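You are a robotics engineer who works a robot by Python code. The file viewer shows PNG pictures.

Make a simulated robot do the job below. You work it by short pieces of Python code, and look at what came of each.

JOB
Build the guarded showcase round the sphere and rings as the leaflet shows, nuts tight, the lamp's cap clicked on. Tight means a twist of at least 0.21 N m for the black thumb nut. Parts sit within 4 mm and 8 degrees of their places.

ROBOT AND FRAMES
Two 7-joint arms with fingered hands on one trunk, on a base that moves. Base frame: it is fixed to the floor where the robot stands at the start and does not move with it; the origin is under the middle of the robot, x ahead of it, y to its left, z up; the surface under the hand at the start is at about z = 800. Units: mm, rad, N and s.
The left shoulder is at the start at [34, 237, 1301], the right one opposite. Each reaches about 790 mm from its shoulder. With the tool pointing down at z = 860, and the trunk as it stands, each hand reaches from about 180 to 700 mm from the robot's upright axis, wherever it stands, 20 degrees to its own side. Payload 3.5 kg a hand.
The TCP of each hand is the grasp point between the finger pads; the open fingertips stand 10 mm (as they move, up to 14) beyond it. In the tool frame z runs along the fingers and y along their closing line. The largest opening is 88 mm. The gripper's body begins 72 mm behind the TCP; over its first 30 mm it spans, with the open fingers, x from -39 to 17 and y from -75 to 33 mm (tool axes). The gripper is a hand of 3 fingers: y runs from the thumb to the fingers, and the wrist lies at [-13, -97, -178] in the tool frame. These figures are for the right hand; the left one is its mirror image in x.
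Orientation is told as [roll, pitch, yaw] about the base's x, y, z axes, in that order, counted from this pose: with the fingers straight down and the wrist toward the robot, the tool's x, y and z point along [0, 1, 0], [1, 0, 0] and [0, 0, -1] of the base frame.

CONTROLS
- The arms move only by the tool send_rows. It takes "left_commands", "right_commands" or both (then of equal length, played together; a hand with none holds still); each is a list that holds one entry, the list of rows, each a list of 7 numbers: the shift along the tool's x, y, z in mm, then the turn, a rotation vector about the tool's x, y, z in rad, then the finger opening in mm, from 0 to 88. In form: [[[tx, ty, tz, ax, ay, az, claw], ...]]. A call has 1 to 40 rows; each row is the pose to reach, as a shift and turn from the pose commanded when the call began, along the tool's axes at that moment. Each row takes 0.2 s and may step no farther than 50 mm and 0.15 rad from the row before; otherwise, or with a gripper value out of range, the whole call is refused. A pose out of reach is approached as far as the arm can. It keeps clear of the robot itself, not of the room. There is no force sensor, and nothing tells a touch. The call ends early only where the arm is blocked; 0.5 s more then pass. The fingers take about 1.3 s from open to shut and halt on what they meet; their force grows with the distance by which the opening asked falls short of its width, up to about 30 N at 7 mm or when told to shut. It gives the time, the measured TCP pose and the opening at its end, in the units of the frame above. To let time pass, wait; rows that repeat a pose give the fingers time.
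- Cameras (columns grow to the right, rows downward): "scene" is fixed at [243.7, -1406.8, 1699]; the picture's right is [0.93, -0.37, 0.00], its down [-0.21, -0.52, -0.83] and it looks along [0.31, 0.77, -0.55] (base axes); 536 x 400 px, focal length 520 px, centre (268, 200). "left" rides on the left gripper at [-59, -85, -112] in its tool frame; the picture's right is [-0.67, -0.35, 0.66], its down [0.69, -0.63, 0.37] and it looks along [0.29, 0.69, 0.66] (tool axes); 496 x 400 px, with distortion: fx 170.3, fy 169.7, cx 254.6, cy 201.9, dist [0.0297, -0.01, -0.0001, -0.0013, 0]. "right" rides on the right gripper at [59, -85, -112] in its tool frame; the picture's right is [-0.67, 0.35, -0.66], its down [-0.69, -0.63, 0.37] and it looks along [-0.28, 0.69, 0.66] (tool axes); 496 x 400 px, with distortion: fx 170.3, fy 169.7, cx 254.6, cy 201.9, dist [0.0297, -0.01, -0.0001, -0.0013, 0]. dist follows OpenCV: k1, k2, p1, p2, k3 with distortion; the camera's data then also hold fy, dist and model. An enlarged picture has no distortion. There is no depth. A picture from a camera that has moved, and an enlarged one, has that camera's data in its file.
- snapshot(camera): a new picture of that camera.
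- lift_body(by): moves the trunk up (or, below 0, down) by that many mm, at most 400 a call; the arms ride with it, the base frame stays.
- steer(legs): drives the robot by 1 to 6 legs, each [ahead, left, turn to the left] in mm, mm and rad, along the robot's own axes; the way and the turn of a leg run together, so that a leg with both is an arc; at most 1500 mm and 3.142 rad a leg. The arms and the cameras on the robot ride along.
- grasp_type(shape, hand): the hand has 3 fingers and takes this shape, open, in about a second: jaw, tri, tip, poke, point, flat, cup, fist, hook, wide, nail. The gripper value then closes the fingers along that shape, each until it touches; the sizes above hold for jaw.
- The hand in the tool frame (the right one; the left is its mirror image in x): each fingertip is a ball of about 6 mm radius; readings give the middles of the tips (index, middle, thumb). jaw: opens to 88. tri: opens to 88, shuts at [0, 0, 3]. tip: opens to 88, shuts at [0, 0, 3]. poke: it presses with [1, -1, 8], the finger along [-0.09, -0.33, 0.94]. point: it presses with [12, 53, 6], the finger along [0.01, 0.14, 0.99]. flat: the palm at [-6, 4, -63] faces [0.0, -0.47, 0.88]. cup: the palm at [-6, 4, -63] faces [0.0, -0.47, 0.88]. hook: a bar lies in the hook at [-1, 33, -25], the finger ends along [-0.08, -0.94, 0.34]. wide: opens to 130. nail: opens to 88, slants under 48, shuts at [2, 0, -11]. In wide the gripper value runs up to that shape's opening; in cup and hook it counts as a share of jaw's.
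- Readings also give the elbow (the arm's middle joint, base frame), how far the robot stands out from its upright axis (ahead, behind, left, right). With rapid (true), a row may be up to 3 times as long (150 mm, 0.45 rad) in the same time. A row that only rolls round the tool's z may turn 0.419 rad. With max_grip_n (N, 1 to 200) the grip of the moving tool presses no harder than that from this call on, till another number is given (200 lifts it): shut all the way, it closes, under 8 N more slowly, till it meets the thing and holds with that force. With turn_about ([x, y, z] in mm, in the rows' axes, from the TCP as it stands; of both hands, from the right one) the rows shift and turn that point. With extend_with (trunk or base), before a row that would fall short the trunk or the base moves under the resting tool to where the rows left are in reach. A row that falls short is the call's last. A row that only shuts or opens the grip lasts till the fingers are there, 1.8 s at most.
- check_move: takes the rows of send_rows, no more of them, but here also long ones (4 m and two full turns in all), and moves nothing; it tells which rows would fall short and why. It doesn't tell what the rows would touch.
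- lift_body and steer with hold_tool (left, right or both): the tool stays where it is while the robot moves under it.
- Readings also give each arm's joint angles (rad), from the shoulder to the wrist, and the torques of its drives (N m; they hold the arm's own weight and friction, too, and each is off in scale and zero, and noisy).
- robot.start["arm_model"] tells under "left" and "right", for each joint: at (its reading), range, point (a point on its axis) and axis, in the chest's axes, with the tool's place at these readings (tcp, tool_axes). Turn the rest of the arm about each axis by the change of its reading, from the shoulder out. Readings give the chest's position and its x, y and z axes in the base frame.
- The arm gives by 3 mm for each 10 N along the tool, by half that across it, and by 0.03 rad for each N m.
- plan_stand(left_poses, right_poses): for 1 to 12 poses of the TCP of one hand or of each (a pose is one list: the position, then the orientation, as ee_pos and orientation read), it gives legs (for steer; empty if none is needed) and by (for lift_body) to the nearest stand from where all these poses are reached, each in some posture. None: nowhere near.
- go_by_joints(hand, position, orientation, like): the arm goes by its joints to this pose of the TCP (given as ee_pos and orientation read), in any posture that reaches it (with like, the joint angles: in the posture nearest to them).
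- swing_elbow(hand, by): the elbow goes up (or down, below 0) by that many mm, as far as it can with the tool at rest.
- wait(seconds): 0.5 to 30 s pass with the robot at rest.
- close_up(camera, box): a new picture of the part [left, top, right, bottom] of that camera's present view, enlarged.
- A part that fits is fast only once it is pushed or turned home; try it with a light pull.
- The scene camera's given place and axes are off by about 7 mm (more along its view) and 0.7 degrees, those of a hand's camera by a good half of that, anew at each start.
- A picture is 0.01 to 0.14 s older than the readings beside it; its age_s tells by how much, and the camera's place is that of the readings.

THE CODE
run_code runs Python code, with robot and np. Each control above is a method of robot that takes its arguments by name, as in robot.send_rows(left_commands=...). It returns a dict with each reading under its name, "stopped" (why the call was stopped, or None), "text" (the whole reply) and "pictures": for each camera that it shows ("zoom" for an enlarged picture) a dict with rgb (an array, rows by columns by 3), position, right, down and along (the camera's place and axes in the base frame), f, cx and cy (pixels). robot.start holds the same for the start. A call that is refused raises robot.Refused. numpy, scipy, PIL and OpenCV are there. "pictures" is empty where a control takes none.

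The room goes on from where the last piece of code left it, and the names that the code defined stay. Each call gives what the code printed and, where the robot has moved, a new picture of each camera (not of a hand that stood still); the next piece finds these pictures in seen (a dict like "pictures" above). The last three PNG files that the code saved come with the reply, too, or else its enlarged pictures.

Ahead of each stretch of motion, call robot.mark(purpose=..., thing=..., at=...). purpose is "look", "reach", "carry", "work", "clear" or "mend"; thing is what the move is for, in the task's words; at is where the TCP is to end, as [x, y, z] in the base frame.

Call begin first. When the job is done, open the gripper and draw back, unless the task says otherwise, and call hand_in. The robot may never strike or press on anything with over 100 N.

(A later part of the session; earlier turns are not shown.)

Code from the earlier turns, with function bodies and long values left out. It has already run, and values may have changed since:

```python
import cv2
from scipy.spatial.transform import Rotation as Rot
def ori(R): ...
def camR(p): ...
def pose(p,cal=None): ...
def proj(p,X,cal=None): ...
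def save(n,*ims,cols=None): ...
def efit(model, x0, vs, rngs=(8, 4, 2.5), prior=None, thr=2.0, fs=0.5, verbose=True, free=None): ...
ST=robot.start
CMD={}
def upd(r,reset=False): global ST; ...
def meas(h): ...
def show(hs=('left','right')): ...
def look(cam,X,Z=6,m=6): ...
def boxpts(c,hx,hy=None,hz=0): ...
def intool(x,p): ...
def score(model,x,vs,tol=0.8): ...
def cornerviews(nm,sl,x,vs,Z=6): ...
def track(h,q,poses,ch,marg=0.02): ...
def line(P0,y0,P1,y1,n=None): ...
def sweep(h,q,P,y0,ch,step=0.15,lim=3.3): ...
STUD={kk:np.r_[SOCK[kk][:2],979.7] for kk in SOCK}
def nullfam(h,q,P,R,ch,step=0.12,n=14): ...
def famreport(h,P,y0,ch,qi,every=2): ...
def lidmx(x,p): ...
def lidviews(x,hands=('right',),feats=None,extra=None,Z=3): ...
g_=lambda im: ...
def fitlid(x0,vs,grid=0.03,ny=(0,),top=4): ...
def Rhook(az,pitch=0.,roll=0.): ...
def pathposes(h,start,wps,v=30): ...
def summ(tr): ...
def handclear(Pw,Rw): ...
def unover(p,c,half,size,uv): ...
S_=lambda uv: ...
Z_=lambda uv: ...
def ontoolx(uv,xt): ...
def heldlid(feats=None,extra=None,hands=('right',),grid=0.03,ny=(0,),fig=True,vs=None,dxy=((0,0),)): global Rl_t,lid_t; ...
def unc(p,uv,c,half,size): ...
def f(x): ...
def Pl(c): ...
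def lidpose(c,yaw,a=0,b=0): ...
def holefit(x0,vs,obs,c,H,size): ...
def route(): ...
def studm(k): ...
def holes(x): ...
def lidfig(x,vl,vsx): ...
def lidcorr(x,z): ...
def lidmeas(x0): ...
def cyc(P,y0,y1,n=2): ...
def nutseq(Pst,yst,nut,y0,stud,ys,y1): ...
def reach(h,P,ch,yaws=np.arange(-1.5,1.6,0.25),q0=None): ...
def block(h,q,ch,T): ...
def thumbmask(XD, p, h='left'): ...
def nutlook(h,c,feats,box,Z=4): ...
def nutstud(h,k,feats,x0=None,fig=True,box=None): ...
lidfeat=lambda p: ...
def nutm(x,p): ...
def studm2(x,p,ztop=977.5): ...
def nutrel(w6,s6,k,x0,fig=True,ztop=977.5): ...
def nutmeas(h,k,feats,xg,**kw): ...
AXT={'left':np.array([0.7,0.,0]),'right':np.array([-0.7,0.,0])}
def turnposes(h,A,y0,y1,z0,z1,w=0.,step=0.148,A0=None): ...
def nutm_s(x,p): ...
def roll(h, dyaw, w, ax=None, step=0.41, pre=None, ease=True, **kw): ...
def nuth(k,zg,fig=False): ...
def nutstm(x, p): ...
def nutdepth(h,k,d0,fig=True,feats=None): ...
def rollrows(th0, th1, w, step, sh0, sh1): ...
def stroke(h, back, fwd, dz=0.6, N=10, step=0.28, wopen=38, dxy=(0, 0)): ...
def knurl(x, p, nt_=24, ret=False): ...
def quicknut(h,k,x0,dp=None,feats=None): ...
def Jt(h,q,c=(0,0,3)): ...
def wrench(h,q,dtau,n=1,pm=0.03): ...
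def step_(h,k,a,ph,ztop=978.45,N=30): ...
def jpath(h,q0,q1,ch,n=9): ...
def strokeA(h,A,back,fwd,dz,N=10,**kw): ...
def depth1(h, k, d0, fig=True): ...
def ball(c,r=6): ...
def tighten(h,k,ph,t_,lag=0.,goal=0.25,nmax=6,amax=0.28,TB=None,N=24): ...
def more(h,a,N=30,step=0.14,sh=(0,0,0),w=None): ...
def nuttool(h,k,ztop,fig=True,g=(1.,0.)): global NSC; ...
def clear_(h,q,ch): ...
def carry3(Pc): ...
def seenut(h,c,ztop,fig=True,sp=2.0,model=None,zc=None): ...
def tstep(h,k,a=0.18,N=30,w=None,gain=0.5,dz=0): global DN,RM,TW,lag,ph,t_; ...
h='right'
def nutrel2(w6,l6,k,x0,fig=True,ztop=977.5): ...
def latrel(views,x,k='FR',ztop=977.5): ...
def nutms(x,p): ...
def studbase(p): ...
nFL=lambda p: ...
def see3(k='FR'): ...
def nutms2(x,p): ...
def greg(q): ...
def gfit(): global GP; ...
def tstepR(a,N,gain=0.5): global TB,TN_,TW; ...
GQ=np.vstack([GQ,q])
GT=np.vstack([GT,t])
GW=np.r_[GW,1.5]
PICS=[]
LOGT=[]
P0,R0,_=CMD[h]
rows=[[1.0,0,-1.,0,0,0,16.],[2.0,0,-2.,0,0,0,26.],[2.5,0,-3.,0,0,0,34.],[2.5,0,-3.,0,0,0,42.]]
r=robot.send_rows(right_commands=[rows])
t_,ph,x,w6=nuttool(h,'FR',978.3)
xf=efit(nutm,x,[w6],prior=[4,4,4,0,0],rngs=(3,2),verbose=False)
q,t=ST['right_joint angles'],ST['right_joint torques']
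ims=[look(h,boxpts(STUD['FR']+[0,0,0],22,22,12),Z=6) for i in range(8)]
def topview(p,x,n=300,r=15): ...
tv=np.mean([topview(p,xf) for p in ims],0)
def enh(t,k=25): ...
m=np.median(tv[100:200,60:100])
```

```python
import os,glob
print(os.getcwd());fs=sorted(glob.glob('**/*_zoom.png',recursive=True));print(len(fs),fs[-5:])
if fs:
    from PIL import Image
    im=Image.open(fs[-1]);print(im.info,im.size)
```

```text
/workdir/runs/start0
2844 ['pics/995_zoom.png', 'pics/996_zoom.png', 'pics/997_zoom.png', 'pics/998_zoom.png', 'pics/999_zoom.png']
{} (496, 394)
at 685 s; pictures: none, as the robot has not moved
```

```python
al=glob.glob('pics/*');al.sort(key=lambda s:int(os.path.basename(s).split('_')[0]) if os.path.basename(s)[0].isdigit() else -1)
print([os.path.basename(a) for a in al if a.split('/')[1][0].isdigit() and 4170<=int(os.path.basename(a).split('_')[0])<=4275]);print(os.listdir('.')[:30])
im=Image.open('pics/4232_zoom.png');im.load();print(im.info,getattr(im,'text',None))
```

```text
['4170_zoom.json', '4170_zoom.png', '4171_zoom.png', '4171_zoom.json', '4172_left.png', '4172_right.png', '4172_left.json', '4172_scene.json', '4172_scene.png', '4172_right.json', '4174_right.json', '4174_right.png', '4175_zoom.json', '4175_zoom.png', '4176_zoom.png', '4176_zoom.json', '4177_zoom.json', '4177_zoom.png', '4178_zoom.json', '4178_zoom.png', '4179_right.png', '4179_right.json', '4179_scene.json', '4179_left.json', '4179_left.png', '4179_scene.png', '4181_right.json', '4181_right.png', '4182_zoom.png', '4182_zoom.json', '4183_zoom.png', '4183_zoom.json', '4184_zoom.png', '4184_zoom.json', '4185_zoom.json', '4185_zoom.png', '4186_left.png', '4186_left.json', '4186_right.png', '4186_scene.png', '4186_right.json', '4186_scene.json', '4188_right.json', '4188_right.png',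 '4189_zoom.png', '4189_zoom.json', '4190_zoom.png', '4190_zoom.json', '4191_zoom.png', '4191_zoom.json', '4192_zoom.json', '4192_zoom.png', '4193_right.png', '4193_left.png', '4193_scene.png', '4193_scene.json', '4193_right.json', '4193_left.json', '4195_right.png', '4195_right.json', '4196_zoom.json', '4196_zoom.png', '4197_zoom.json', '4197_zoom.png', '4198_zoom.json', '4198_zoom.png', '4199_zoom.png', '4199_zoom.json', '4200_right.json', '4200_scene.png', '4200_right.png', '4200_scene.json', '4200_left.png', '4200_left.json', '4202_right.png', '4202_right.json', '4203_zoom.json', '4203_zoom.png', '4204_zoom.png', '4204_zoom.json', '4205_zoom.json', '4205_zoom.png', '4206_zoom.json', '4206_zoom.png', '4207_right.png', '4207_right.json', '4207_left.png', '4207_scene.json', '4207_scene.png', '4207_left.json', '4209_right.png', '4209_right.json', '4210_zoom.json', '4210_zoom.png', '4211_zoom.json', '4211_zoom.png', '4212_zoom.json', '4212_zoom.png', '4213_zoom.json', '4213_zoom.png', '4214_left.json', '4214_right.png', '4214_left.png', '4214_scene.png', '4214_right.json', '4214_scene.json', '4216_right.json', '4216_right.png', '4217_zoom.png', '4217_zoom.json', '4218_zoom.json', '4218_zoom.png', '4219_zoom.png', '4219_zoom.json', '4220_zoom.json', '4220_zoom.png', '4221_right.png', '4221_right.json', '4221_scene.json', '4221_left.png', '4221_scene.png', '4221_left.json', '4223_right.json', '4223_right.png', '4224_zoom.png', '4224_zoom.json', '4225_zoom.json', '4225_zoom.png', '4226_zoom.png', '4226_zoom.json', '4227_zoom.json', '4227_zoom.png', '4228_scene.png', '4228_scene.json', '4228_right.png', '4228_right.json', '4228_left.json', '4228_left.png', '4230_right.png', '4230_right.json', '4231_zoom.png', '4231_zoom.json', '4232_zoom.png', '4232_zoom.json', '4233_zoom.png',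 '4233_zoom.json', '4234_zoom.json', '4234_zoom.png', '4235_left.png', '4235_scene.png', '4235_right.png', '4235_scene.json', '4235_left.json', '4235_right.json', '4237_right.json', '4237_right.png', '4238_zoom.json', '4238_zoom.png', '4239_zoom.png', '4239_zoom.json', '4240_zoom.png', '4240_zoom.json', '4241_zoom.png', '4241_zoom.json', '4242_left.png', '4242_left.json', '4242_scene.json', '4242_scene.png', '4242_right.png', '4242_right.json', '4244_right.json', '4244_right.png', '4245_zoom.json', '4245_zoom.png', '4246_zoom.json', '4246_zoom.png', '4247_zoom.json', '4247_zoom.png', '4248_zoom.png', '4248_zoom.json', '4249_scene.png', '4249_left.png', '4249_left.json', '4249_right.png', '4249_scene.json', '4249_right.json', '4251_right.json', '4251_right.png', '4252_zoom.png', '4252_zoom.json', '4253_zoom.json', '4253_zoom.png', '4254_zoom.json', '4254_zoom.png', '4255_zoom.png', '4255_zoom.json', '4256_scene.json', '4256_left.json', '4256_left.png', '4256_right.png', '4256_scene.png', '4256_right.json', '4258_right.json', '4258_right.png', '4259_zoom.png', '4259_zoom.json', '4260_zoom.png', '4260_zoom.json', '4261_zoom.png', '4261_zoom.json', '4262_zoom.json', '4262_zoom.png', '4263_scene.png', '4263_scene.json', '4263_right.json', '4263_right.png', '4263_left.png', '4263_left.json', '4265_right.json', '4265_right.png', '4266_zoom.png', '4266_zoom.json', '4267_zoom.json', '4267_zoom.png', '4268_zoom.json', '4268_zoom.png', '4269_zoom.json', '4269_zoom.png', '4270_left.png', '4270_left.json', '4270_scene.json', '4270_right.png', '4270_right.json', '4270_scene.png', '4271_right.json', '4271_right.png', '4272_zoom.json', '4272_zoom.png', '4273_zoom.png', '4273_zoom.json', '4274_right.json', '4274_right.png', '4275_zoom.png', '4275_zoom.json']
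['l1.png', 'full.png', 'now.json', '.link', 'leaf.png', 'l2.png', '.new', 'a.png', 'R0.png', 'R0b.png', '.mark', 'c.png', 'z0.png', 'start.pkl', '.shown', 'z1.png', 'R0a.png', 'printed.txt', 'pics', 'z2.png', 'L0.png', 'b.png']
{} {}
at 685 s; pictures: none, as the robot has not moved
```

```python
import json
print(open('pics/4232_zoom.json').read())
def loadg(n0,cam='right'):
    tiles=[]
    for n in range(n0,n0+4):
        if not os.path.exists('pics/%d_zoom.png'%n): break
        j=json.load(open('pics/%d_zoom.json'%n));j['rgb']=np.array(Image.open('pics/%d_zoom.png'%n).convert('RGB'));tiles.append(j)
    F=170.3*6
    x0=min(-z['cx']/z['f']*F for z in tiles); x1=max((z['rgb'].shape[1]-z['cx'])/z['f']*F for z in tiles)
    y0=min(-z['cy']/z['f']*F for z in tiles); y1=max((z['rgb'].shape[0]-z['cy'])/z['f']*F for z in tiles)
    out=np.zeros((int(y1-y0),int(x1-x0),3),np.uint8);ls=[]
    for z in tiles:
        s=F/z['f'];A=np.array([[s,0,s*(0.5-z['cx'])-x0-0.5],[0,s,s*(0.5-z['cy'])-y0-0.5]])
        wi=cv2.warpAffine(z['rgb'],A,(out.shape[1],out.shape[0]),flags=cv2.INTER_CUBIC,borderMode=cv2.BORDER_REPLICATE)
        m=cv2.warpAffine(np.full(z['rgb'].shape[:2],255,np.uint8),A,(out.shape[1],out.shape[0]),flags=cv2.INTER_NEAREST);out[m>0]=wi[m>0];ls.append((wi,m))
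    z=tiles[0];return dict(rgb=out,f=F,cx=-x0,cy=-y0,position=np.array(z['position']),right=np.array(z['right']),down=np.array(z['down']),along=np.array(z['along']),cam=cam,dp=np.zeros(6),layers=ls)
```

```text
{"position": [626.3, -336.1, 1088.2], "right": [-0.2824, 0.6996, 0.6564], "down": [0.6898, 0.6236, -0.3678], "along": [-0.6667, 0.3489, -0.6587], "f": 1004.6, "cx": 211.7, "cy": 142.4, "age_s": 0.041}
at 685 s; pictures: none, as the robot has not moved
```

```python
def fitg(p):
    o,Rc=pose(p);best=None
    for a in(-3,0,3):
        for b in(-3,0,3):
            for z in(977,979.5):
                try: y=efit(nutm,np.r_[546.6+a,-267+b,z,0,0],[p],prior=[4,4,2,0,0],rngs=(14,8,4,2.5),verbose=False);s=score(nutm,y,[p])
                except Exception: continue
                if best is None or s>best[0]: best=(s,y)
    return best
RR=np.arange(5.6,12.6,0.14);TH=np.linspace(0,2*np.pi,480,endpoint=False)
def polar(p,x):
    X=np.stack([RR[:,None]*np.cos(TH),RR[:,None]*np.sin(TH),0*RR[:,None]*TH],-1)+x[:3];uv=proj(p,X).astype(np.float32);num=0;den=0
    for wi,m in p['layers']:
        g=cv2.remap(cv2.GaussianBlur(wi.astype(np.float32).mean(2),(0,0),1.0),uv[...,0],uv[...,1],cv2.INTER_LINEAR);mm=cv2.remap(cv2.erode(m,np.ones((7,7),np.uint8)),uv[...,0],uv[...,1],cv2.INTER_NEAREST)>0
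        if mm.sum()<200: continue
        mm=mm.astype(np.float32);bl=lambda a,s: gaussian_filter(a,s,mode=('nearest','wrap'))
        s2=(7,9);d=g-bl(g*mm,s2)/(bl(mm,s2)+1e-6);bad=bl((np.abs(bl(d*mm,1))>1.6).astype(np.float32),2.5)>0.05;mm=mm*(~bad);d=g-bl(g*mm,s2)/(bl(mm,s2)+1e-6)
        num=num+d*mm;den=den+mm
    return np.clip(gaussian_filter(num/np.maximum(den,1),1.0,mode=('nearest','wrap')),-0.8,0.8)*(den>0)
from scipy.ndimage import gaussian_filter
PG={}
for n0 in(4175,4224,4245,4252,4259,4266):
    p=loadg(n0);s,y=fitg(p);PG[n0]=polar(p,y);print(n0,s,y[:3],round(knurl(y,p)[0],3))
def xc(a,b):
    c=np.fft.irfft((np.fft.rfft(a,axis=1)*np.conj(np.fft.rfft(b,axis=1))).sum(0),480)/np.sqrt((a**2).sum()*(b**2).sum());k=np.argsort(-c);ang=(np.arange(480)+240)%480-240
    pk=[i for i in k if c[i]>=c[i-1] and c[i]>=c[(i+1)%480]][:3];return [(round(ang[i]*2*np.pi/480,3),round(c[i],2)) for i in pk]
for n0 in PG: print(n0,'minus 4224',xc(PG[n0],PG[4224]),' minus 4266',xc(PG[n0],PG[4266]))
save('a.png',np.vstack([cv2.resize(np.repeat(np.clip(128+150*PG[k],0,255).astype(np.uint8)[...,None],3,2),None,fx=2.5,fy=2.5) for k in PG]))
```

```text
Traceback (most recent call last):
  File "code370", line 23, in <module>
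    p=loadg(n0);s,y=fitg(p);PG[n0]=polar(p,y);print(n0,s,y[:3],round(knurl(y,p)[0],3))
                ^^^
TypeError: cannot unpack non-iterable NoneType object
at 685 s; pictures: none, as the robot has not moved
```

```python
Pn_,Rn_=w6['tcp'];Rc_=camR(w6);REL=(Rc_.T@(Pn_-w6['position']),Rc_.T@Rn_)
def loadt(n0):
    p=loadg(n0);Rc=camR(p);p['tcp']=(p['position']+Rc@REL[0],Rc@REL[1]);return p
PG={}
for n0 in(4175,4224,4245,4252,4259,4266):
    p=loadt(n0);s,y=fitg(p);PG[n0]=polar(p,y);print(n0,s,y[:3],round(knurl(y,p)[0],3))
def xc(a,b):
    c=np.fft.irfft((np.fft.rfft(a,axis=1)*np.conj(np.fft.rfft(b,axis=1))).sum(0),480)/np.sqrt((a**2).sum()*(b**2).sum());k=np.argsort(-c);ang=(np.arange(480)+240)%480-240
    pk=[i for i in k if c[i]>=c[i-1] and c[i]>=c[(i+1)%480]][:3];return [(round(float(ang[i]*2*np.pi/480),3),round(float(c[i]),2)) for i in pk]
for n0 in PG: print(n0,'minus 4224',xc(PG[n0],PG[4224]),' minus 4266',xc(PG[n0],PG[4266]))
save('a.png',np.vstack([cv2.resize(np.repeat(np.clip(128+150*PG[k],0,255).astype(np.uint8)[...,None],3,2),None,fx=2.5,fy=2.5) for k in PG]))
```

```text
4175 76 [ 547.07 -266.1   978.55] 0.059
4224 71 [ 546.54 -265.89  976.94] 0.058
4245 47 [ 545.54 -263.12  974.93] 0.068
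4252 51 [ 546.82 -264.39  977.04] 0.014
4259 54 [ 546.46 -264.38  977.22] 0.086
4266 57 [ 546.77 -265.26  976.93] 0.074
4175 minus 4224 [(0.288, 0.17), (-0.275, 0.14), (-0.563, 0.12)]  minus 4266 [(0.026, 0.15), (0.798, 0.07), (2.788, 0.06)]
4224 minus 4224 [(0.0, 1.0), (-0.432, 0.15), (0.432, 0.15)]  minus 4266 [(1.283, 0.1), (1.898, 0.09), (0.628, 0.08)]
4245 minus 4224 [(1.073, 0.12), (0.406, 0.09), (-0.288, 0.08)]  minus 4266 [(0.026, 0.17), (0.72, 0.17), (2.081, 0.12)]
4252 minus 4224 [(-1.676, 0.11), (-1.23, 0.09), (-0.812, 0.08)]  minus 4266 [(0.131, 0.21), (-0.55, 0.18), (0.393, 0.15)]
4259 minus 4224 [(-1.728, 0.14), (0.118, 0.09), (-1.217, 0.09)]  minus 4266 [(2.801, 0.13), (-1.152, 0.12), (-0.995, 0.11)]
4266 minus 4224 [(-1.283, 0.1), (-1.898, 0.09), (-0.628, 0.08)]  minus 4266 [(0.0, 1.0), (-0.288, 0.18), (0.288, 0.18)]
at 685 s; pictures: a.png
```

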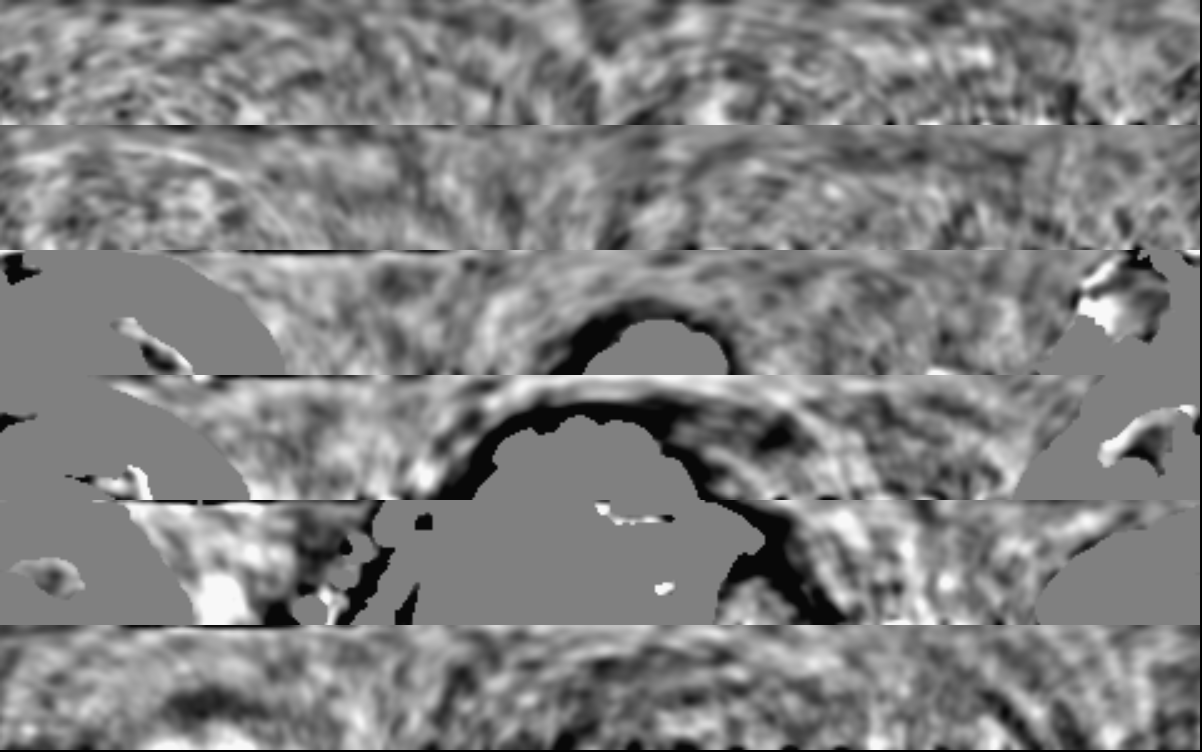

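```python
AXT['right']=np.array([-3.0,-0.5,0.]);P0,R0,_=CMD[h];Anow=(P0+R0@np.array([-4.5,-2.7,0]))[:2];print(Anow)
A=np.array([546.3,-265.4]);y0=ori(CMD[h][1])[2];ax=AXT[h];back=3.05-y0
sh=R0.T@np.r_[A-(P0+R0@ax)[:2],976.3-P0[2]];print(sh)
r=robot.send_rows(right_commands=[rollrows(0,-back,40,0.41,0*sh,sh)],turn_about=[float(v) for v in ax]);upd(r)
R1=R0@Rot.from_rotvec([0,0,-back]).as_matrix();CMD[h]=[P0+R0@ax+R0@sh-R1@ax,R1,40.];show((h,))
t_,ph,x,w6=nuttool(h,'FR',978.3);xf=efit(nutm,x,[w6],prior=[4,4,4,0,0],rngs=(3,2),verbose=False);print('free',intool(xf,w6)[0],knurl(xf,w6),CMD[h][0])
q,t=ST['right_joint angles'],ST['right_joint torques'];print(np.array(t)-greg(q)@GP)
```

```text
[ 547.47 -265.58]
[-0.88 -1.19  2.5 ]
t 686.4 stopped None base [238.7, -402.0, 0.011] chest [242.6, -397.8, 1192.4]
right [547.2, -269.3, 975.8] [0.001, -0.006, 3.043] w 39.3 | meas-cmd [ 1.67 -0.96 -0.5 ] [-0.43  6.07 -7.  ] 
   elbow [589.4, -553.6, 1150.3] q [1.52, 0.098, -1.199, 1.3, 2.642, -1.96, -0.902] 
   tau [13.93, 3.15, 5.44, 1.55, 0.25, 0.17, 0.04] tips [[5.4, 25.6, 3.6], [-10.2, 26.5, 2.7], [-0.3, -26.2, 2.1]]
nut in tool [-3.81  0.62 -2.1 ] score 60 knurl [  0.08   0.16 565.  ] tip radii [26.6 26.7 27. ]
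free [-3.94  0.73 -1.94] (np.float64(0.07778784331548609), np.float64(0.15552490510182604), 558) [ 545.53 -268.34  976.3 ]
[ 0.42  0.69 -0.16  0.25 -0.03  0.03  0.03]
at 686 s; pictures: scene, right, a.png
```

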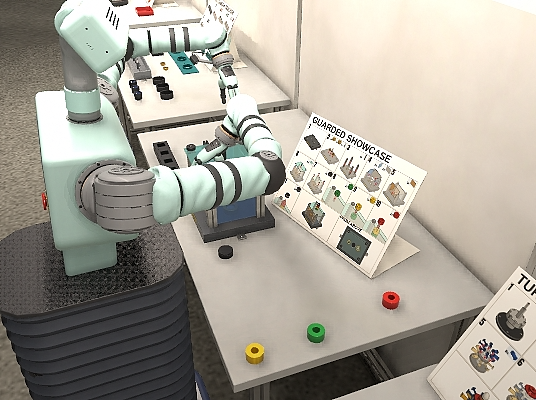

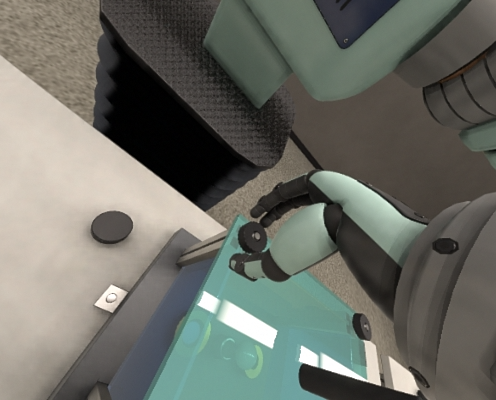

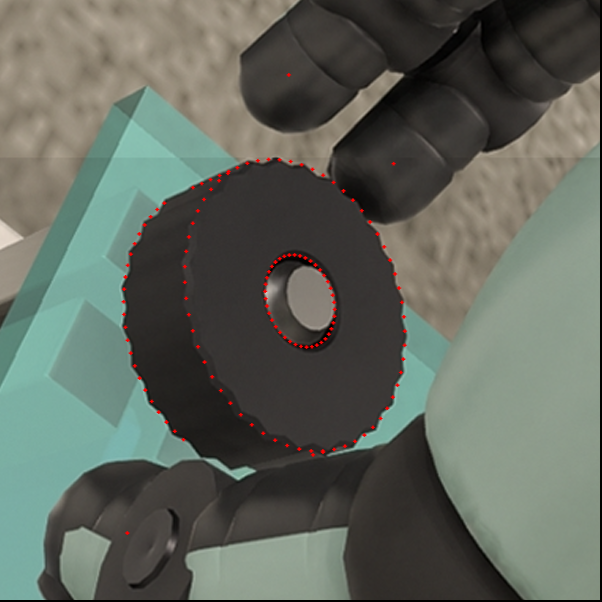

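```python
robot.mark(purpose='work',thing='thumb nut',at=[546,-267,976])
GQ=np.vstack([GQ,q]);GT=np.vstack([GT,t]);GW=np.r_[GW,1.]
TB=np.array(ST['right_joint torques']);P0,R0,_=CMD[h];sh=np.array([-1.8,0.8,0.])
r=robot.send_rows(right_commands=[[[*map(float,sh),0,0,0,34.],[*map(float,sh),0,0,0,0.]]],max_grip_n=16);upd(r);CMD[h]=[P0+R0@sh,R0,0.];show((h,))
t_,ph,x,w6=nuttool(h,'FR',978.3,fig=False);lag=0;PICS=[];LOGT=[]
if NSC[0]>25 and abs(t_[0]-AXT[h][0])<2.5 and abs(t_[1])<3.5:
    ok=tstepR(0.16,20,0.6)
```

```text
t 688.2 stopped None base [238.7, -402.0, 0.011] chest [242.5, -397.8, 1192.4]
right [545.2, -268.0, 976.3] [0.003, -0.006, 3.041] w 22.0 | meas-cmd [ 0.3  -1.52  0.  ] [-2.41  6.26 -8.99] 
   elbow [586.8, -547.7, 1148.3] q [1.522, 0.091, -1.199, 1.297, 2.639, -1.957, -0.899] 
   tau [13.73, 3.49, 5.81, 1.19, 0.24, 0.07, -0.01] tips [[4.9, 15.4, 3.4], [-8.7, 13.5, 2.7], [-0.1, -19.1, 2.0]]
nut in tool [-2.06 -2.53 -2.02] score 37 knurl [  0.06   0.17 366.  ] tip radii [19.2 17.4 16.7]
yaw 2.884 defl -6 w 18.7 tau [14.35, 2.03, 6.59, 0.75, 0.22, 0.34, -0.07] tips [[4.6, 12.7, 3.4], [-8.2, 14.8, 2.7], [-1.2, -19.0, 1.7]] None
nut in tool [-1.53 -3.74 -1.97] score 39 knurl [  0.09   0.14 356.  ] tip radii [17.6 19.7 15.3]
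   step 0.16 nut -0.027 lag 0.187 r 16.9 wrench [-2.44 -0.61 -1.46 -0.    0.   -0.06]
   ==> model wrench [-2.13 -0.88 -1.67 -0.    0.   -0.02] sd 0.07 total 2.03
at 689 s; pictures: scene, right, a.png
```

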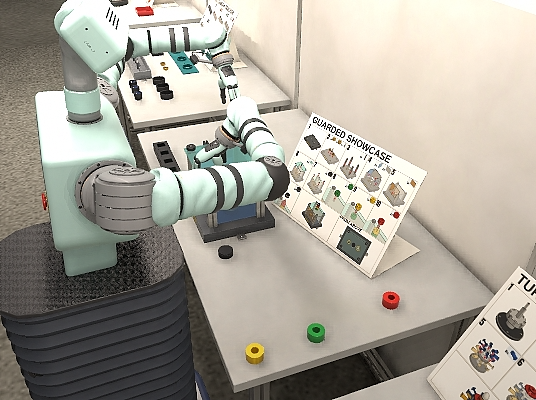

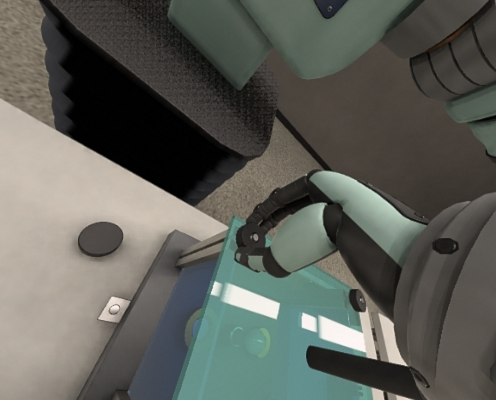

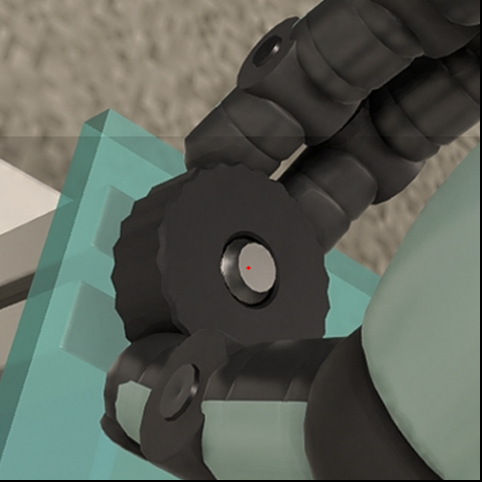

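```python
ok=tstepR(0.17,23,0.5)
```

```text
yaw 2.718 defl -2 w 16.8 tau [13.05, 3.04, 5.87, 1.22, 0.07, 0.16, 0.08] tips [[6.5, 11.9, 2.8], [-8.9, 13.4, 3.6], [-2.4, -18.3, 1.6]] None
nut in tool [-3.73 -1.98 -2.03] score 39 knurl [  0.08   0.11 354.  ] tip radii [17.2 16.2 16.4]
   step 0.17 nut 0.003 lag 0.353 r 16.6 wrench [-0.59 -0.49  0.43 -0.    0.    0.08]
   ==> model wrench [-0.17 -0.8   0.29 -0.   -0.    0.11] sd 0.07 total 2.04
at 690 s; pictures: scene, right, a.png
```

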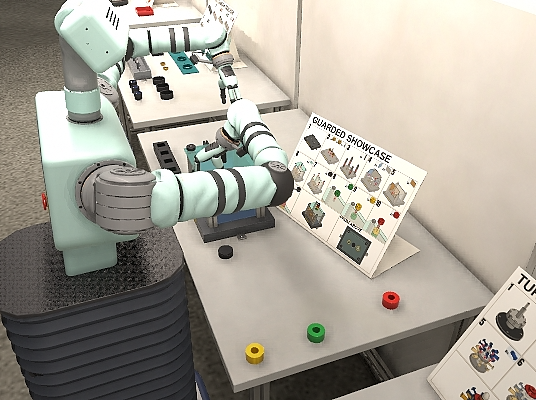

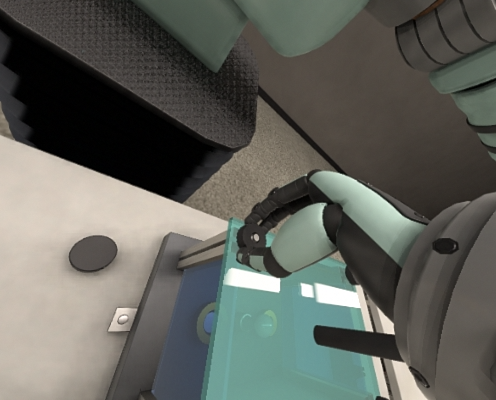

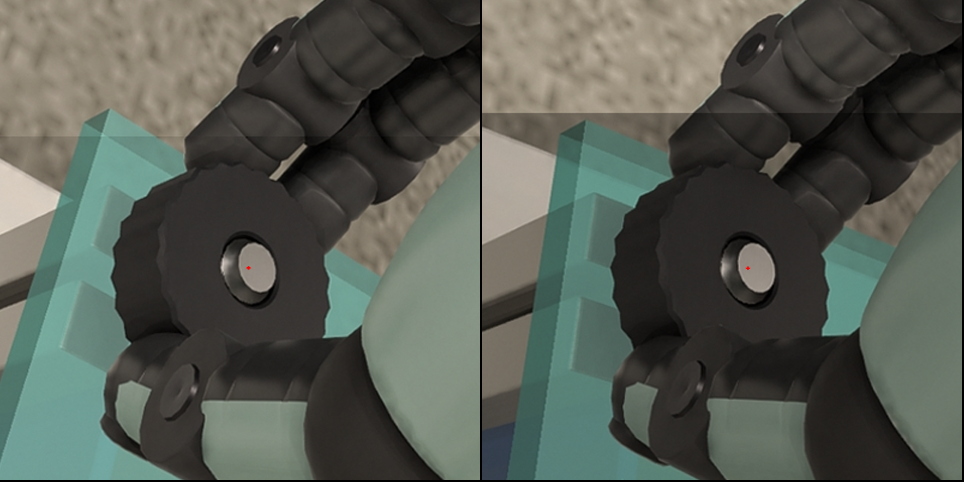

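```python
ok=tstepR(0.16,25,0.5)
```

```text
yaw 2.566 defl 6 w 15.5 tau [14.25, 2.88, 6.22, 1.17, 0.09, 0.49, 0.06] tips [[7.4, 11.2, 2.7], [-9.4, 12.4, 4.3], [-4.6, -18.2, 1.4]] None
nut in tool [-2.61 -3.75 -2.  ] score 41 knurl [  0.06   0.15 395.  ] tip radii [18.  17.5 14.6]
   step 0.16 nut 0.022 lag 0.492 r 16.2 wrench [-2.29  0.24 -0.62  0.    0.    0.1 ]
   ==> model wrench [-1.77 -0.17 -0.78 -0.   -0.    0.14] sd 0.07 total 2.06
at 691 s; pictures: scene, right, a.png
```

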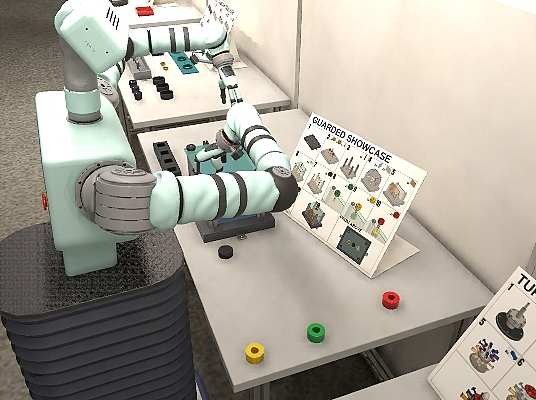

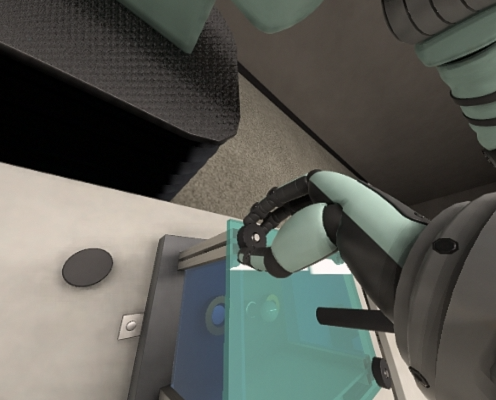

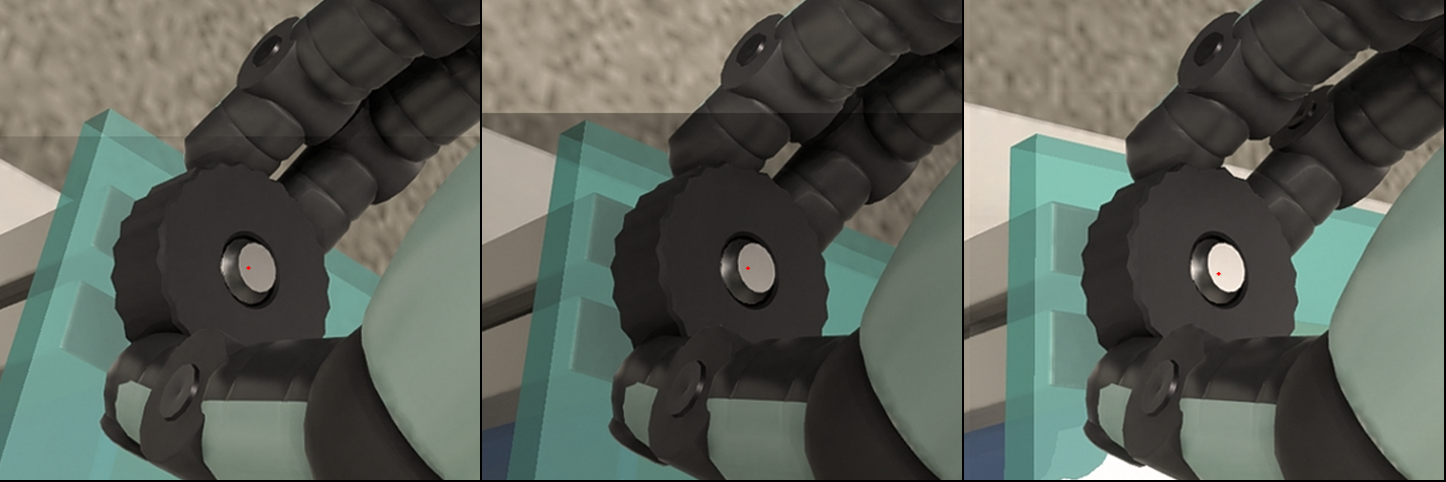

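```python
ok=tstepR(0.16,25,0.0)
```

```text
yaw 2.405 defl 5 w 10.4 tau [14.03, 0.36, 7.83, 0.46, -0.24, 2.05, -0.07] tips [[5.7, 7.6, 2.4], [-11.0, 12.1, 4.3], [-5.5, -12.4, 0.5]] None
nut in tool [-5.09  2.68 -2.14] score 40 knurl [  0.08   0.12 359.  ] tip radii [11.9 11.1 15.1]
   step 0.16 nut -0.018 lag 0.670 r 13.3 wrench [-10.9    7.62   0.83  -0.     0.     0.21]
   ==> model wrench [-10.27   7.14   0.65  -0.    -0.     0.24] sd 0.07 total 2.04
at 691 s; pictures: scene, right, a.png
```

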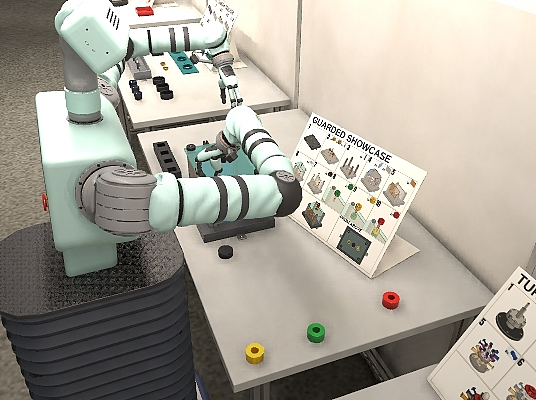

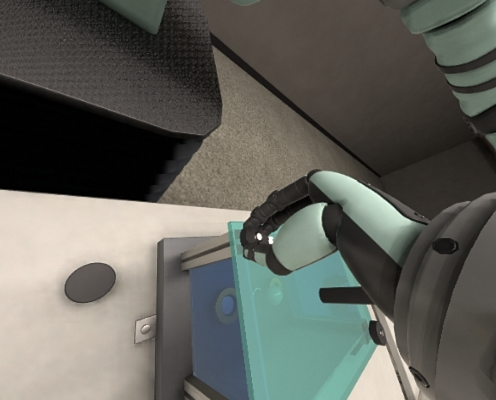

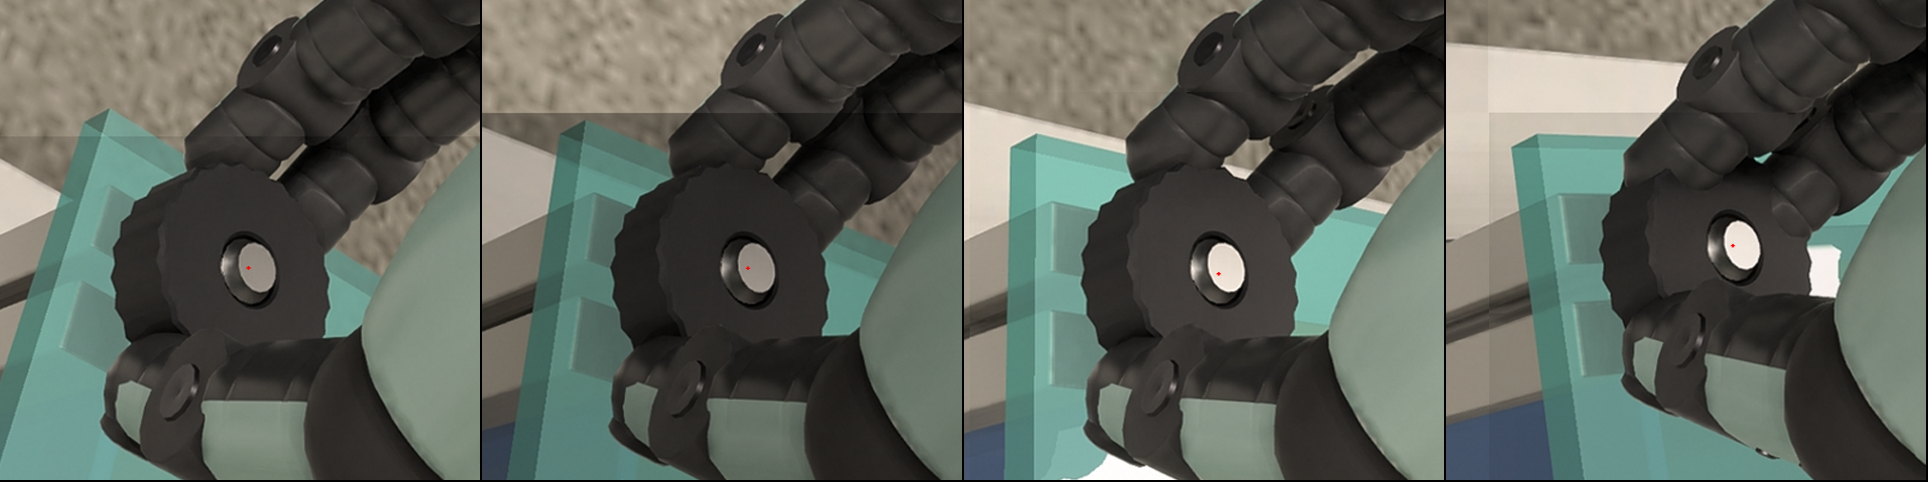

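```python
ok=tstepR(0.10,25,0.0)
```

```text
yaw 2.3 defl 0 w 3.3 tau [15.56, 2.37, 8.83, -3.23, -3.52, 2.33, -0.66] tips [[6.3, 4.1, 3.2], [-12.9, 7.9, 4.6], [-12.5, -13.3, 1.1]] None
nut in tool [ 3.22  4.97 -1.82] score 17 knurl [  0.02   0.07 214.  ] tip radii [ 3.2 16.4 24.1]
   step 0.10 nut 0.064 lag 0.706 r 16.9 wrench [-27.93   8.7    7.07   0.01  -0.01   0.15]
   ==> model wrench [-27.21   8.14   6.85   0.01  -0.01   0.18] sd 0.07 total 2.10
at 692 s; pictures: scene, right, a.png
```

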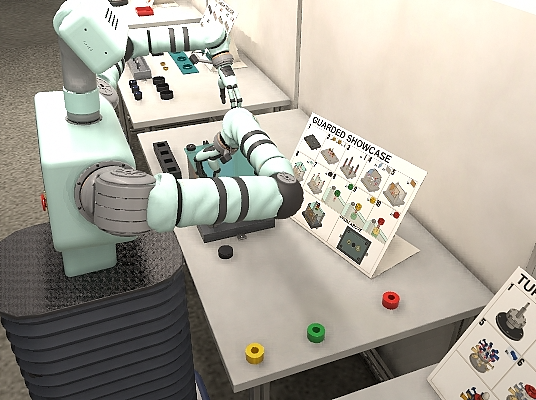

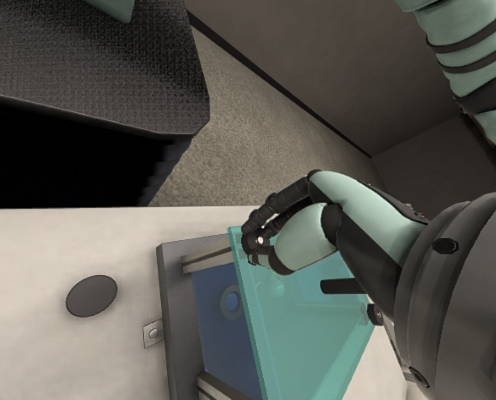

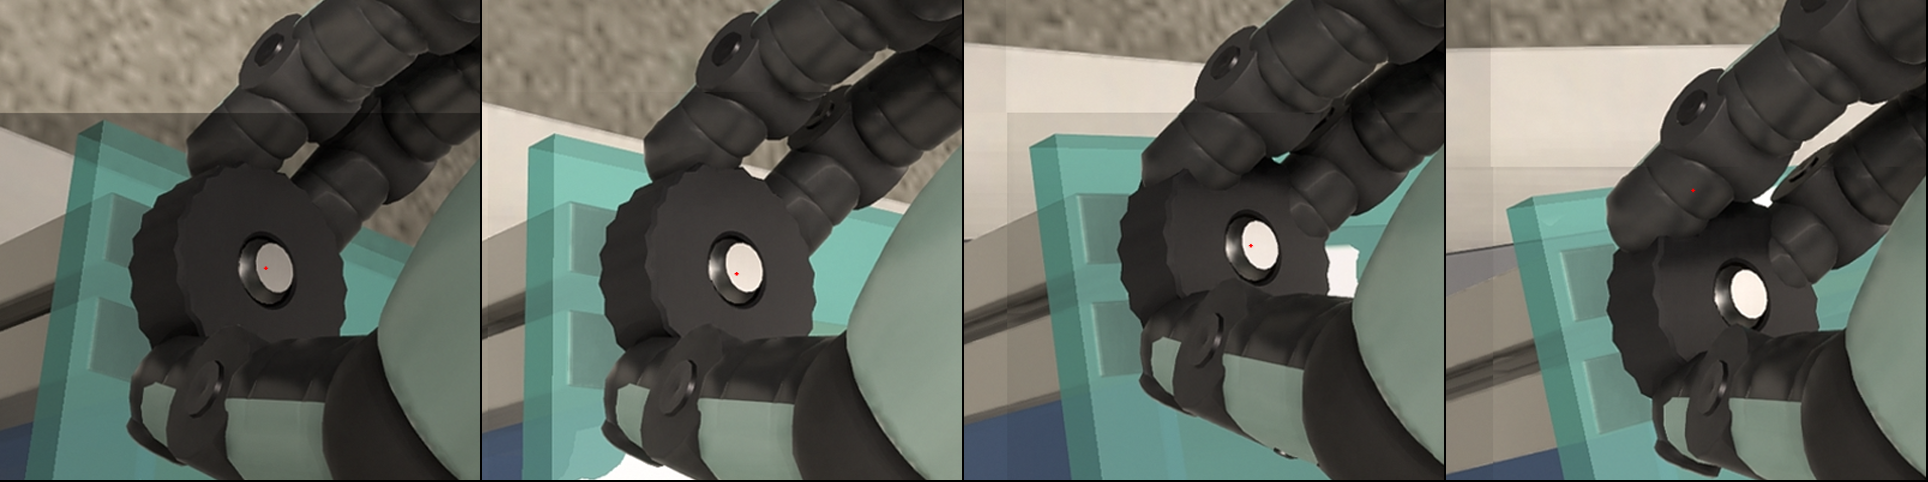

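```python
w6=look(h,boxpts(STUD['FR'],28,28,18),Z=6);w6['dp']=np.zeros(6);P,R=meas(h);c=[]
for a in(-14,-11,-8):
    for b in(-4,-1,2):
        try: y=efit(nutm,np.r_[(P+R@[a,b,0])[:2],978,0,0],[w6],prior=[4,4,1,0,0],rngs=(12,7,4,2.5),verbose=False);c.append((score(nutm,y,[w6]),y))
        except Exception: pass
sc,xx=max(c,key=lambda r:r[0]);tt=intool(xx,w6)[0];print(sc,tt,knurl(xx,w6));qL,TL=LOGT[-1]
w_=wrench(h,qL,np.array(TL)-greg(qL)@GP)[0];print('twist about the nut',w_[5]-(tt[0]*w_[1]-tt[1]*w_[0])/1e3)
robot.mark(purpose='clear',thing='thumb nut',at=[546,-267,980])
P0,R0,_=CMD[h];rows=[[0,0,-0.5,0,0,0,10.],[0,0,-1.,0,0,0,18.],[0,0,-2.,0,0,0,27.],[0,0,-3.,0,0,0,36.],[0,0,-3.,0,0,0,44.]]
r=robot.send_rows(right_commands=[rows]);upd(r);CMD[h]=[P0+R0@np.array([0,0,-3.]),R0,44.];show((h,));print(r['stopped'])
t_,ph,x,w6=nuttool(h,'FR',978.3);xf=efit(nutm,x,[w6],prior=[4,4,4,0,0],rngs=(3,2),verbose=False);print('free',intool(xf,w6)[0],knurl(xf,w6))
q,t=ST['right_joint angles'],ST['right_joint torques'];print(np.array(t)-greg(q)@GP)
for q_,t_2 in LOGT[-2:]: print(wrench(h,q_,np.array(t_2)-np.array(t))[0])
```

```text
31 [-9.46 -1.14 -1.11] (np.float64(0.0841674994038233), np.float64(0.15916338040073563), 327)
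twist about the nut 0.2903196204431473
t 694.9 stopped None base [238.7, -402.1, 0.011] chest [243.0, -399.0, 1191.9]
right [543.4, -267.3, 978.7] [0.004, -0.003, 2.301] w 46.4 | meas-cmd [ 0.39 -1.2  -0.6 ] [-0.43  4.98  1.01] 
   elbow [594.9, -619.4, 1138.3] q [1.428, 0.304, -1.183, 1.66, 2.18, -1.395, -0.37] 
   tau [13.6, 1.92, 5.8, 1.13, 0.19, 0.21, 0.04] tips [[4.8, 29.0, 3.4], [-9.3, 28.3, 3.0], [0.1, -28.7, 3.1]]
None
nut in tool [-3.75 -0.56  0.86] score 67 knurl [  0.08   0.16 573.  ] tip radii [30.8 29.4 28.4]
free [-3.66 -0.72  0.65] (np.float64(0.08139587144315076), np.float64(0.1643935891186017), 565)
[ 0.28 -0.32 -0.18 -0.24  0.01  0.01  0.03]
[-10.11   7.03   0.35  -0.    -0.     0.19]
[-27.17   8.     6.59   0.01  -0.01   0.14]
at 695 s; pictures: scene, right, a.png
```

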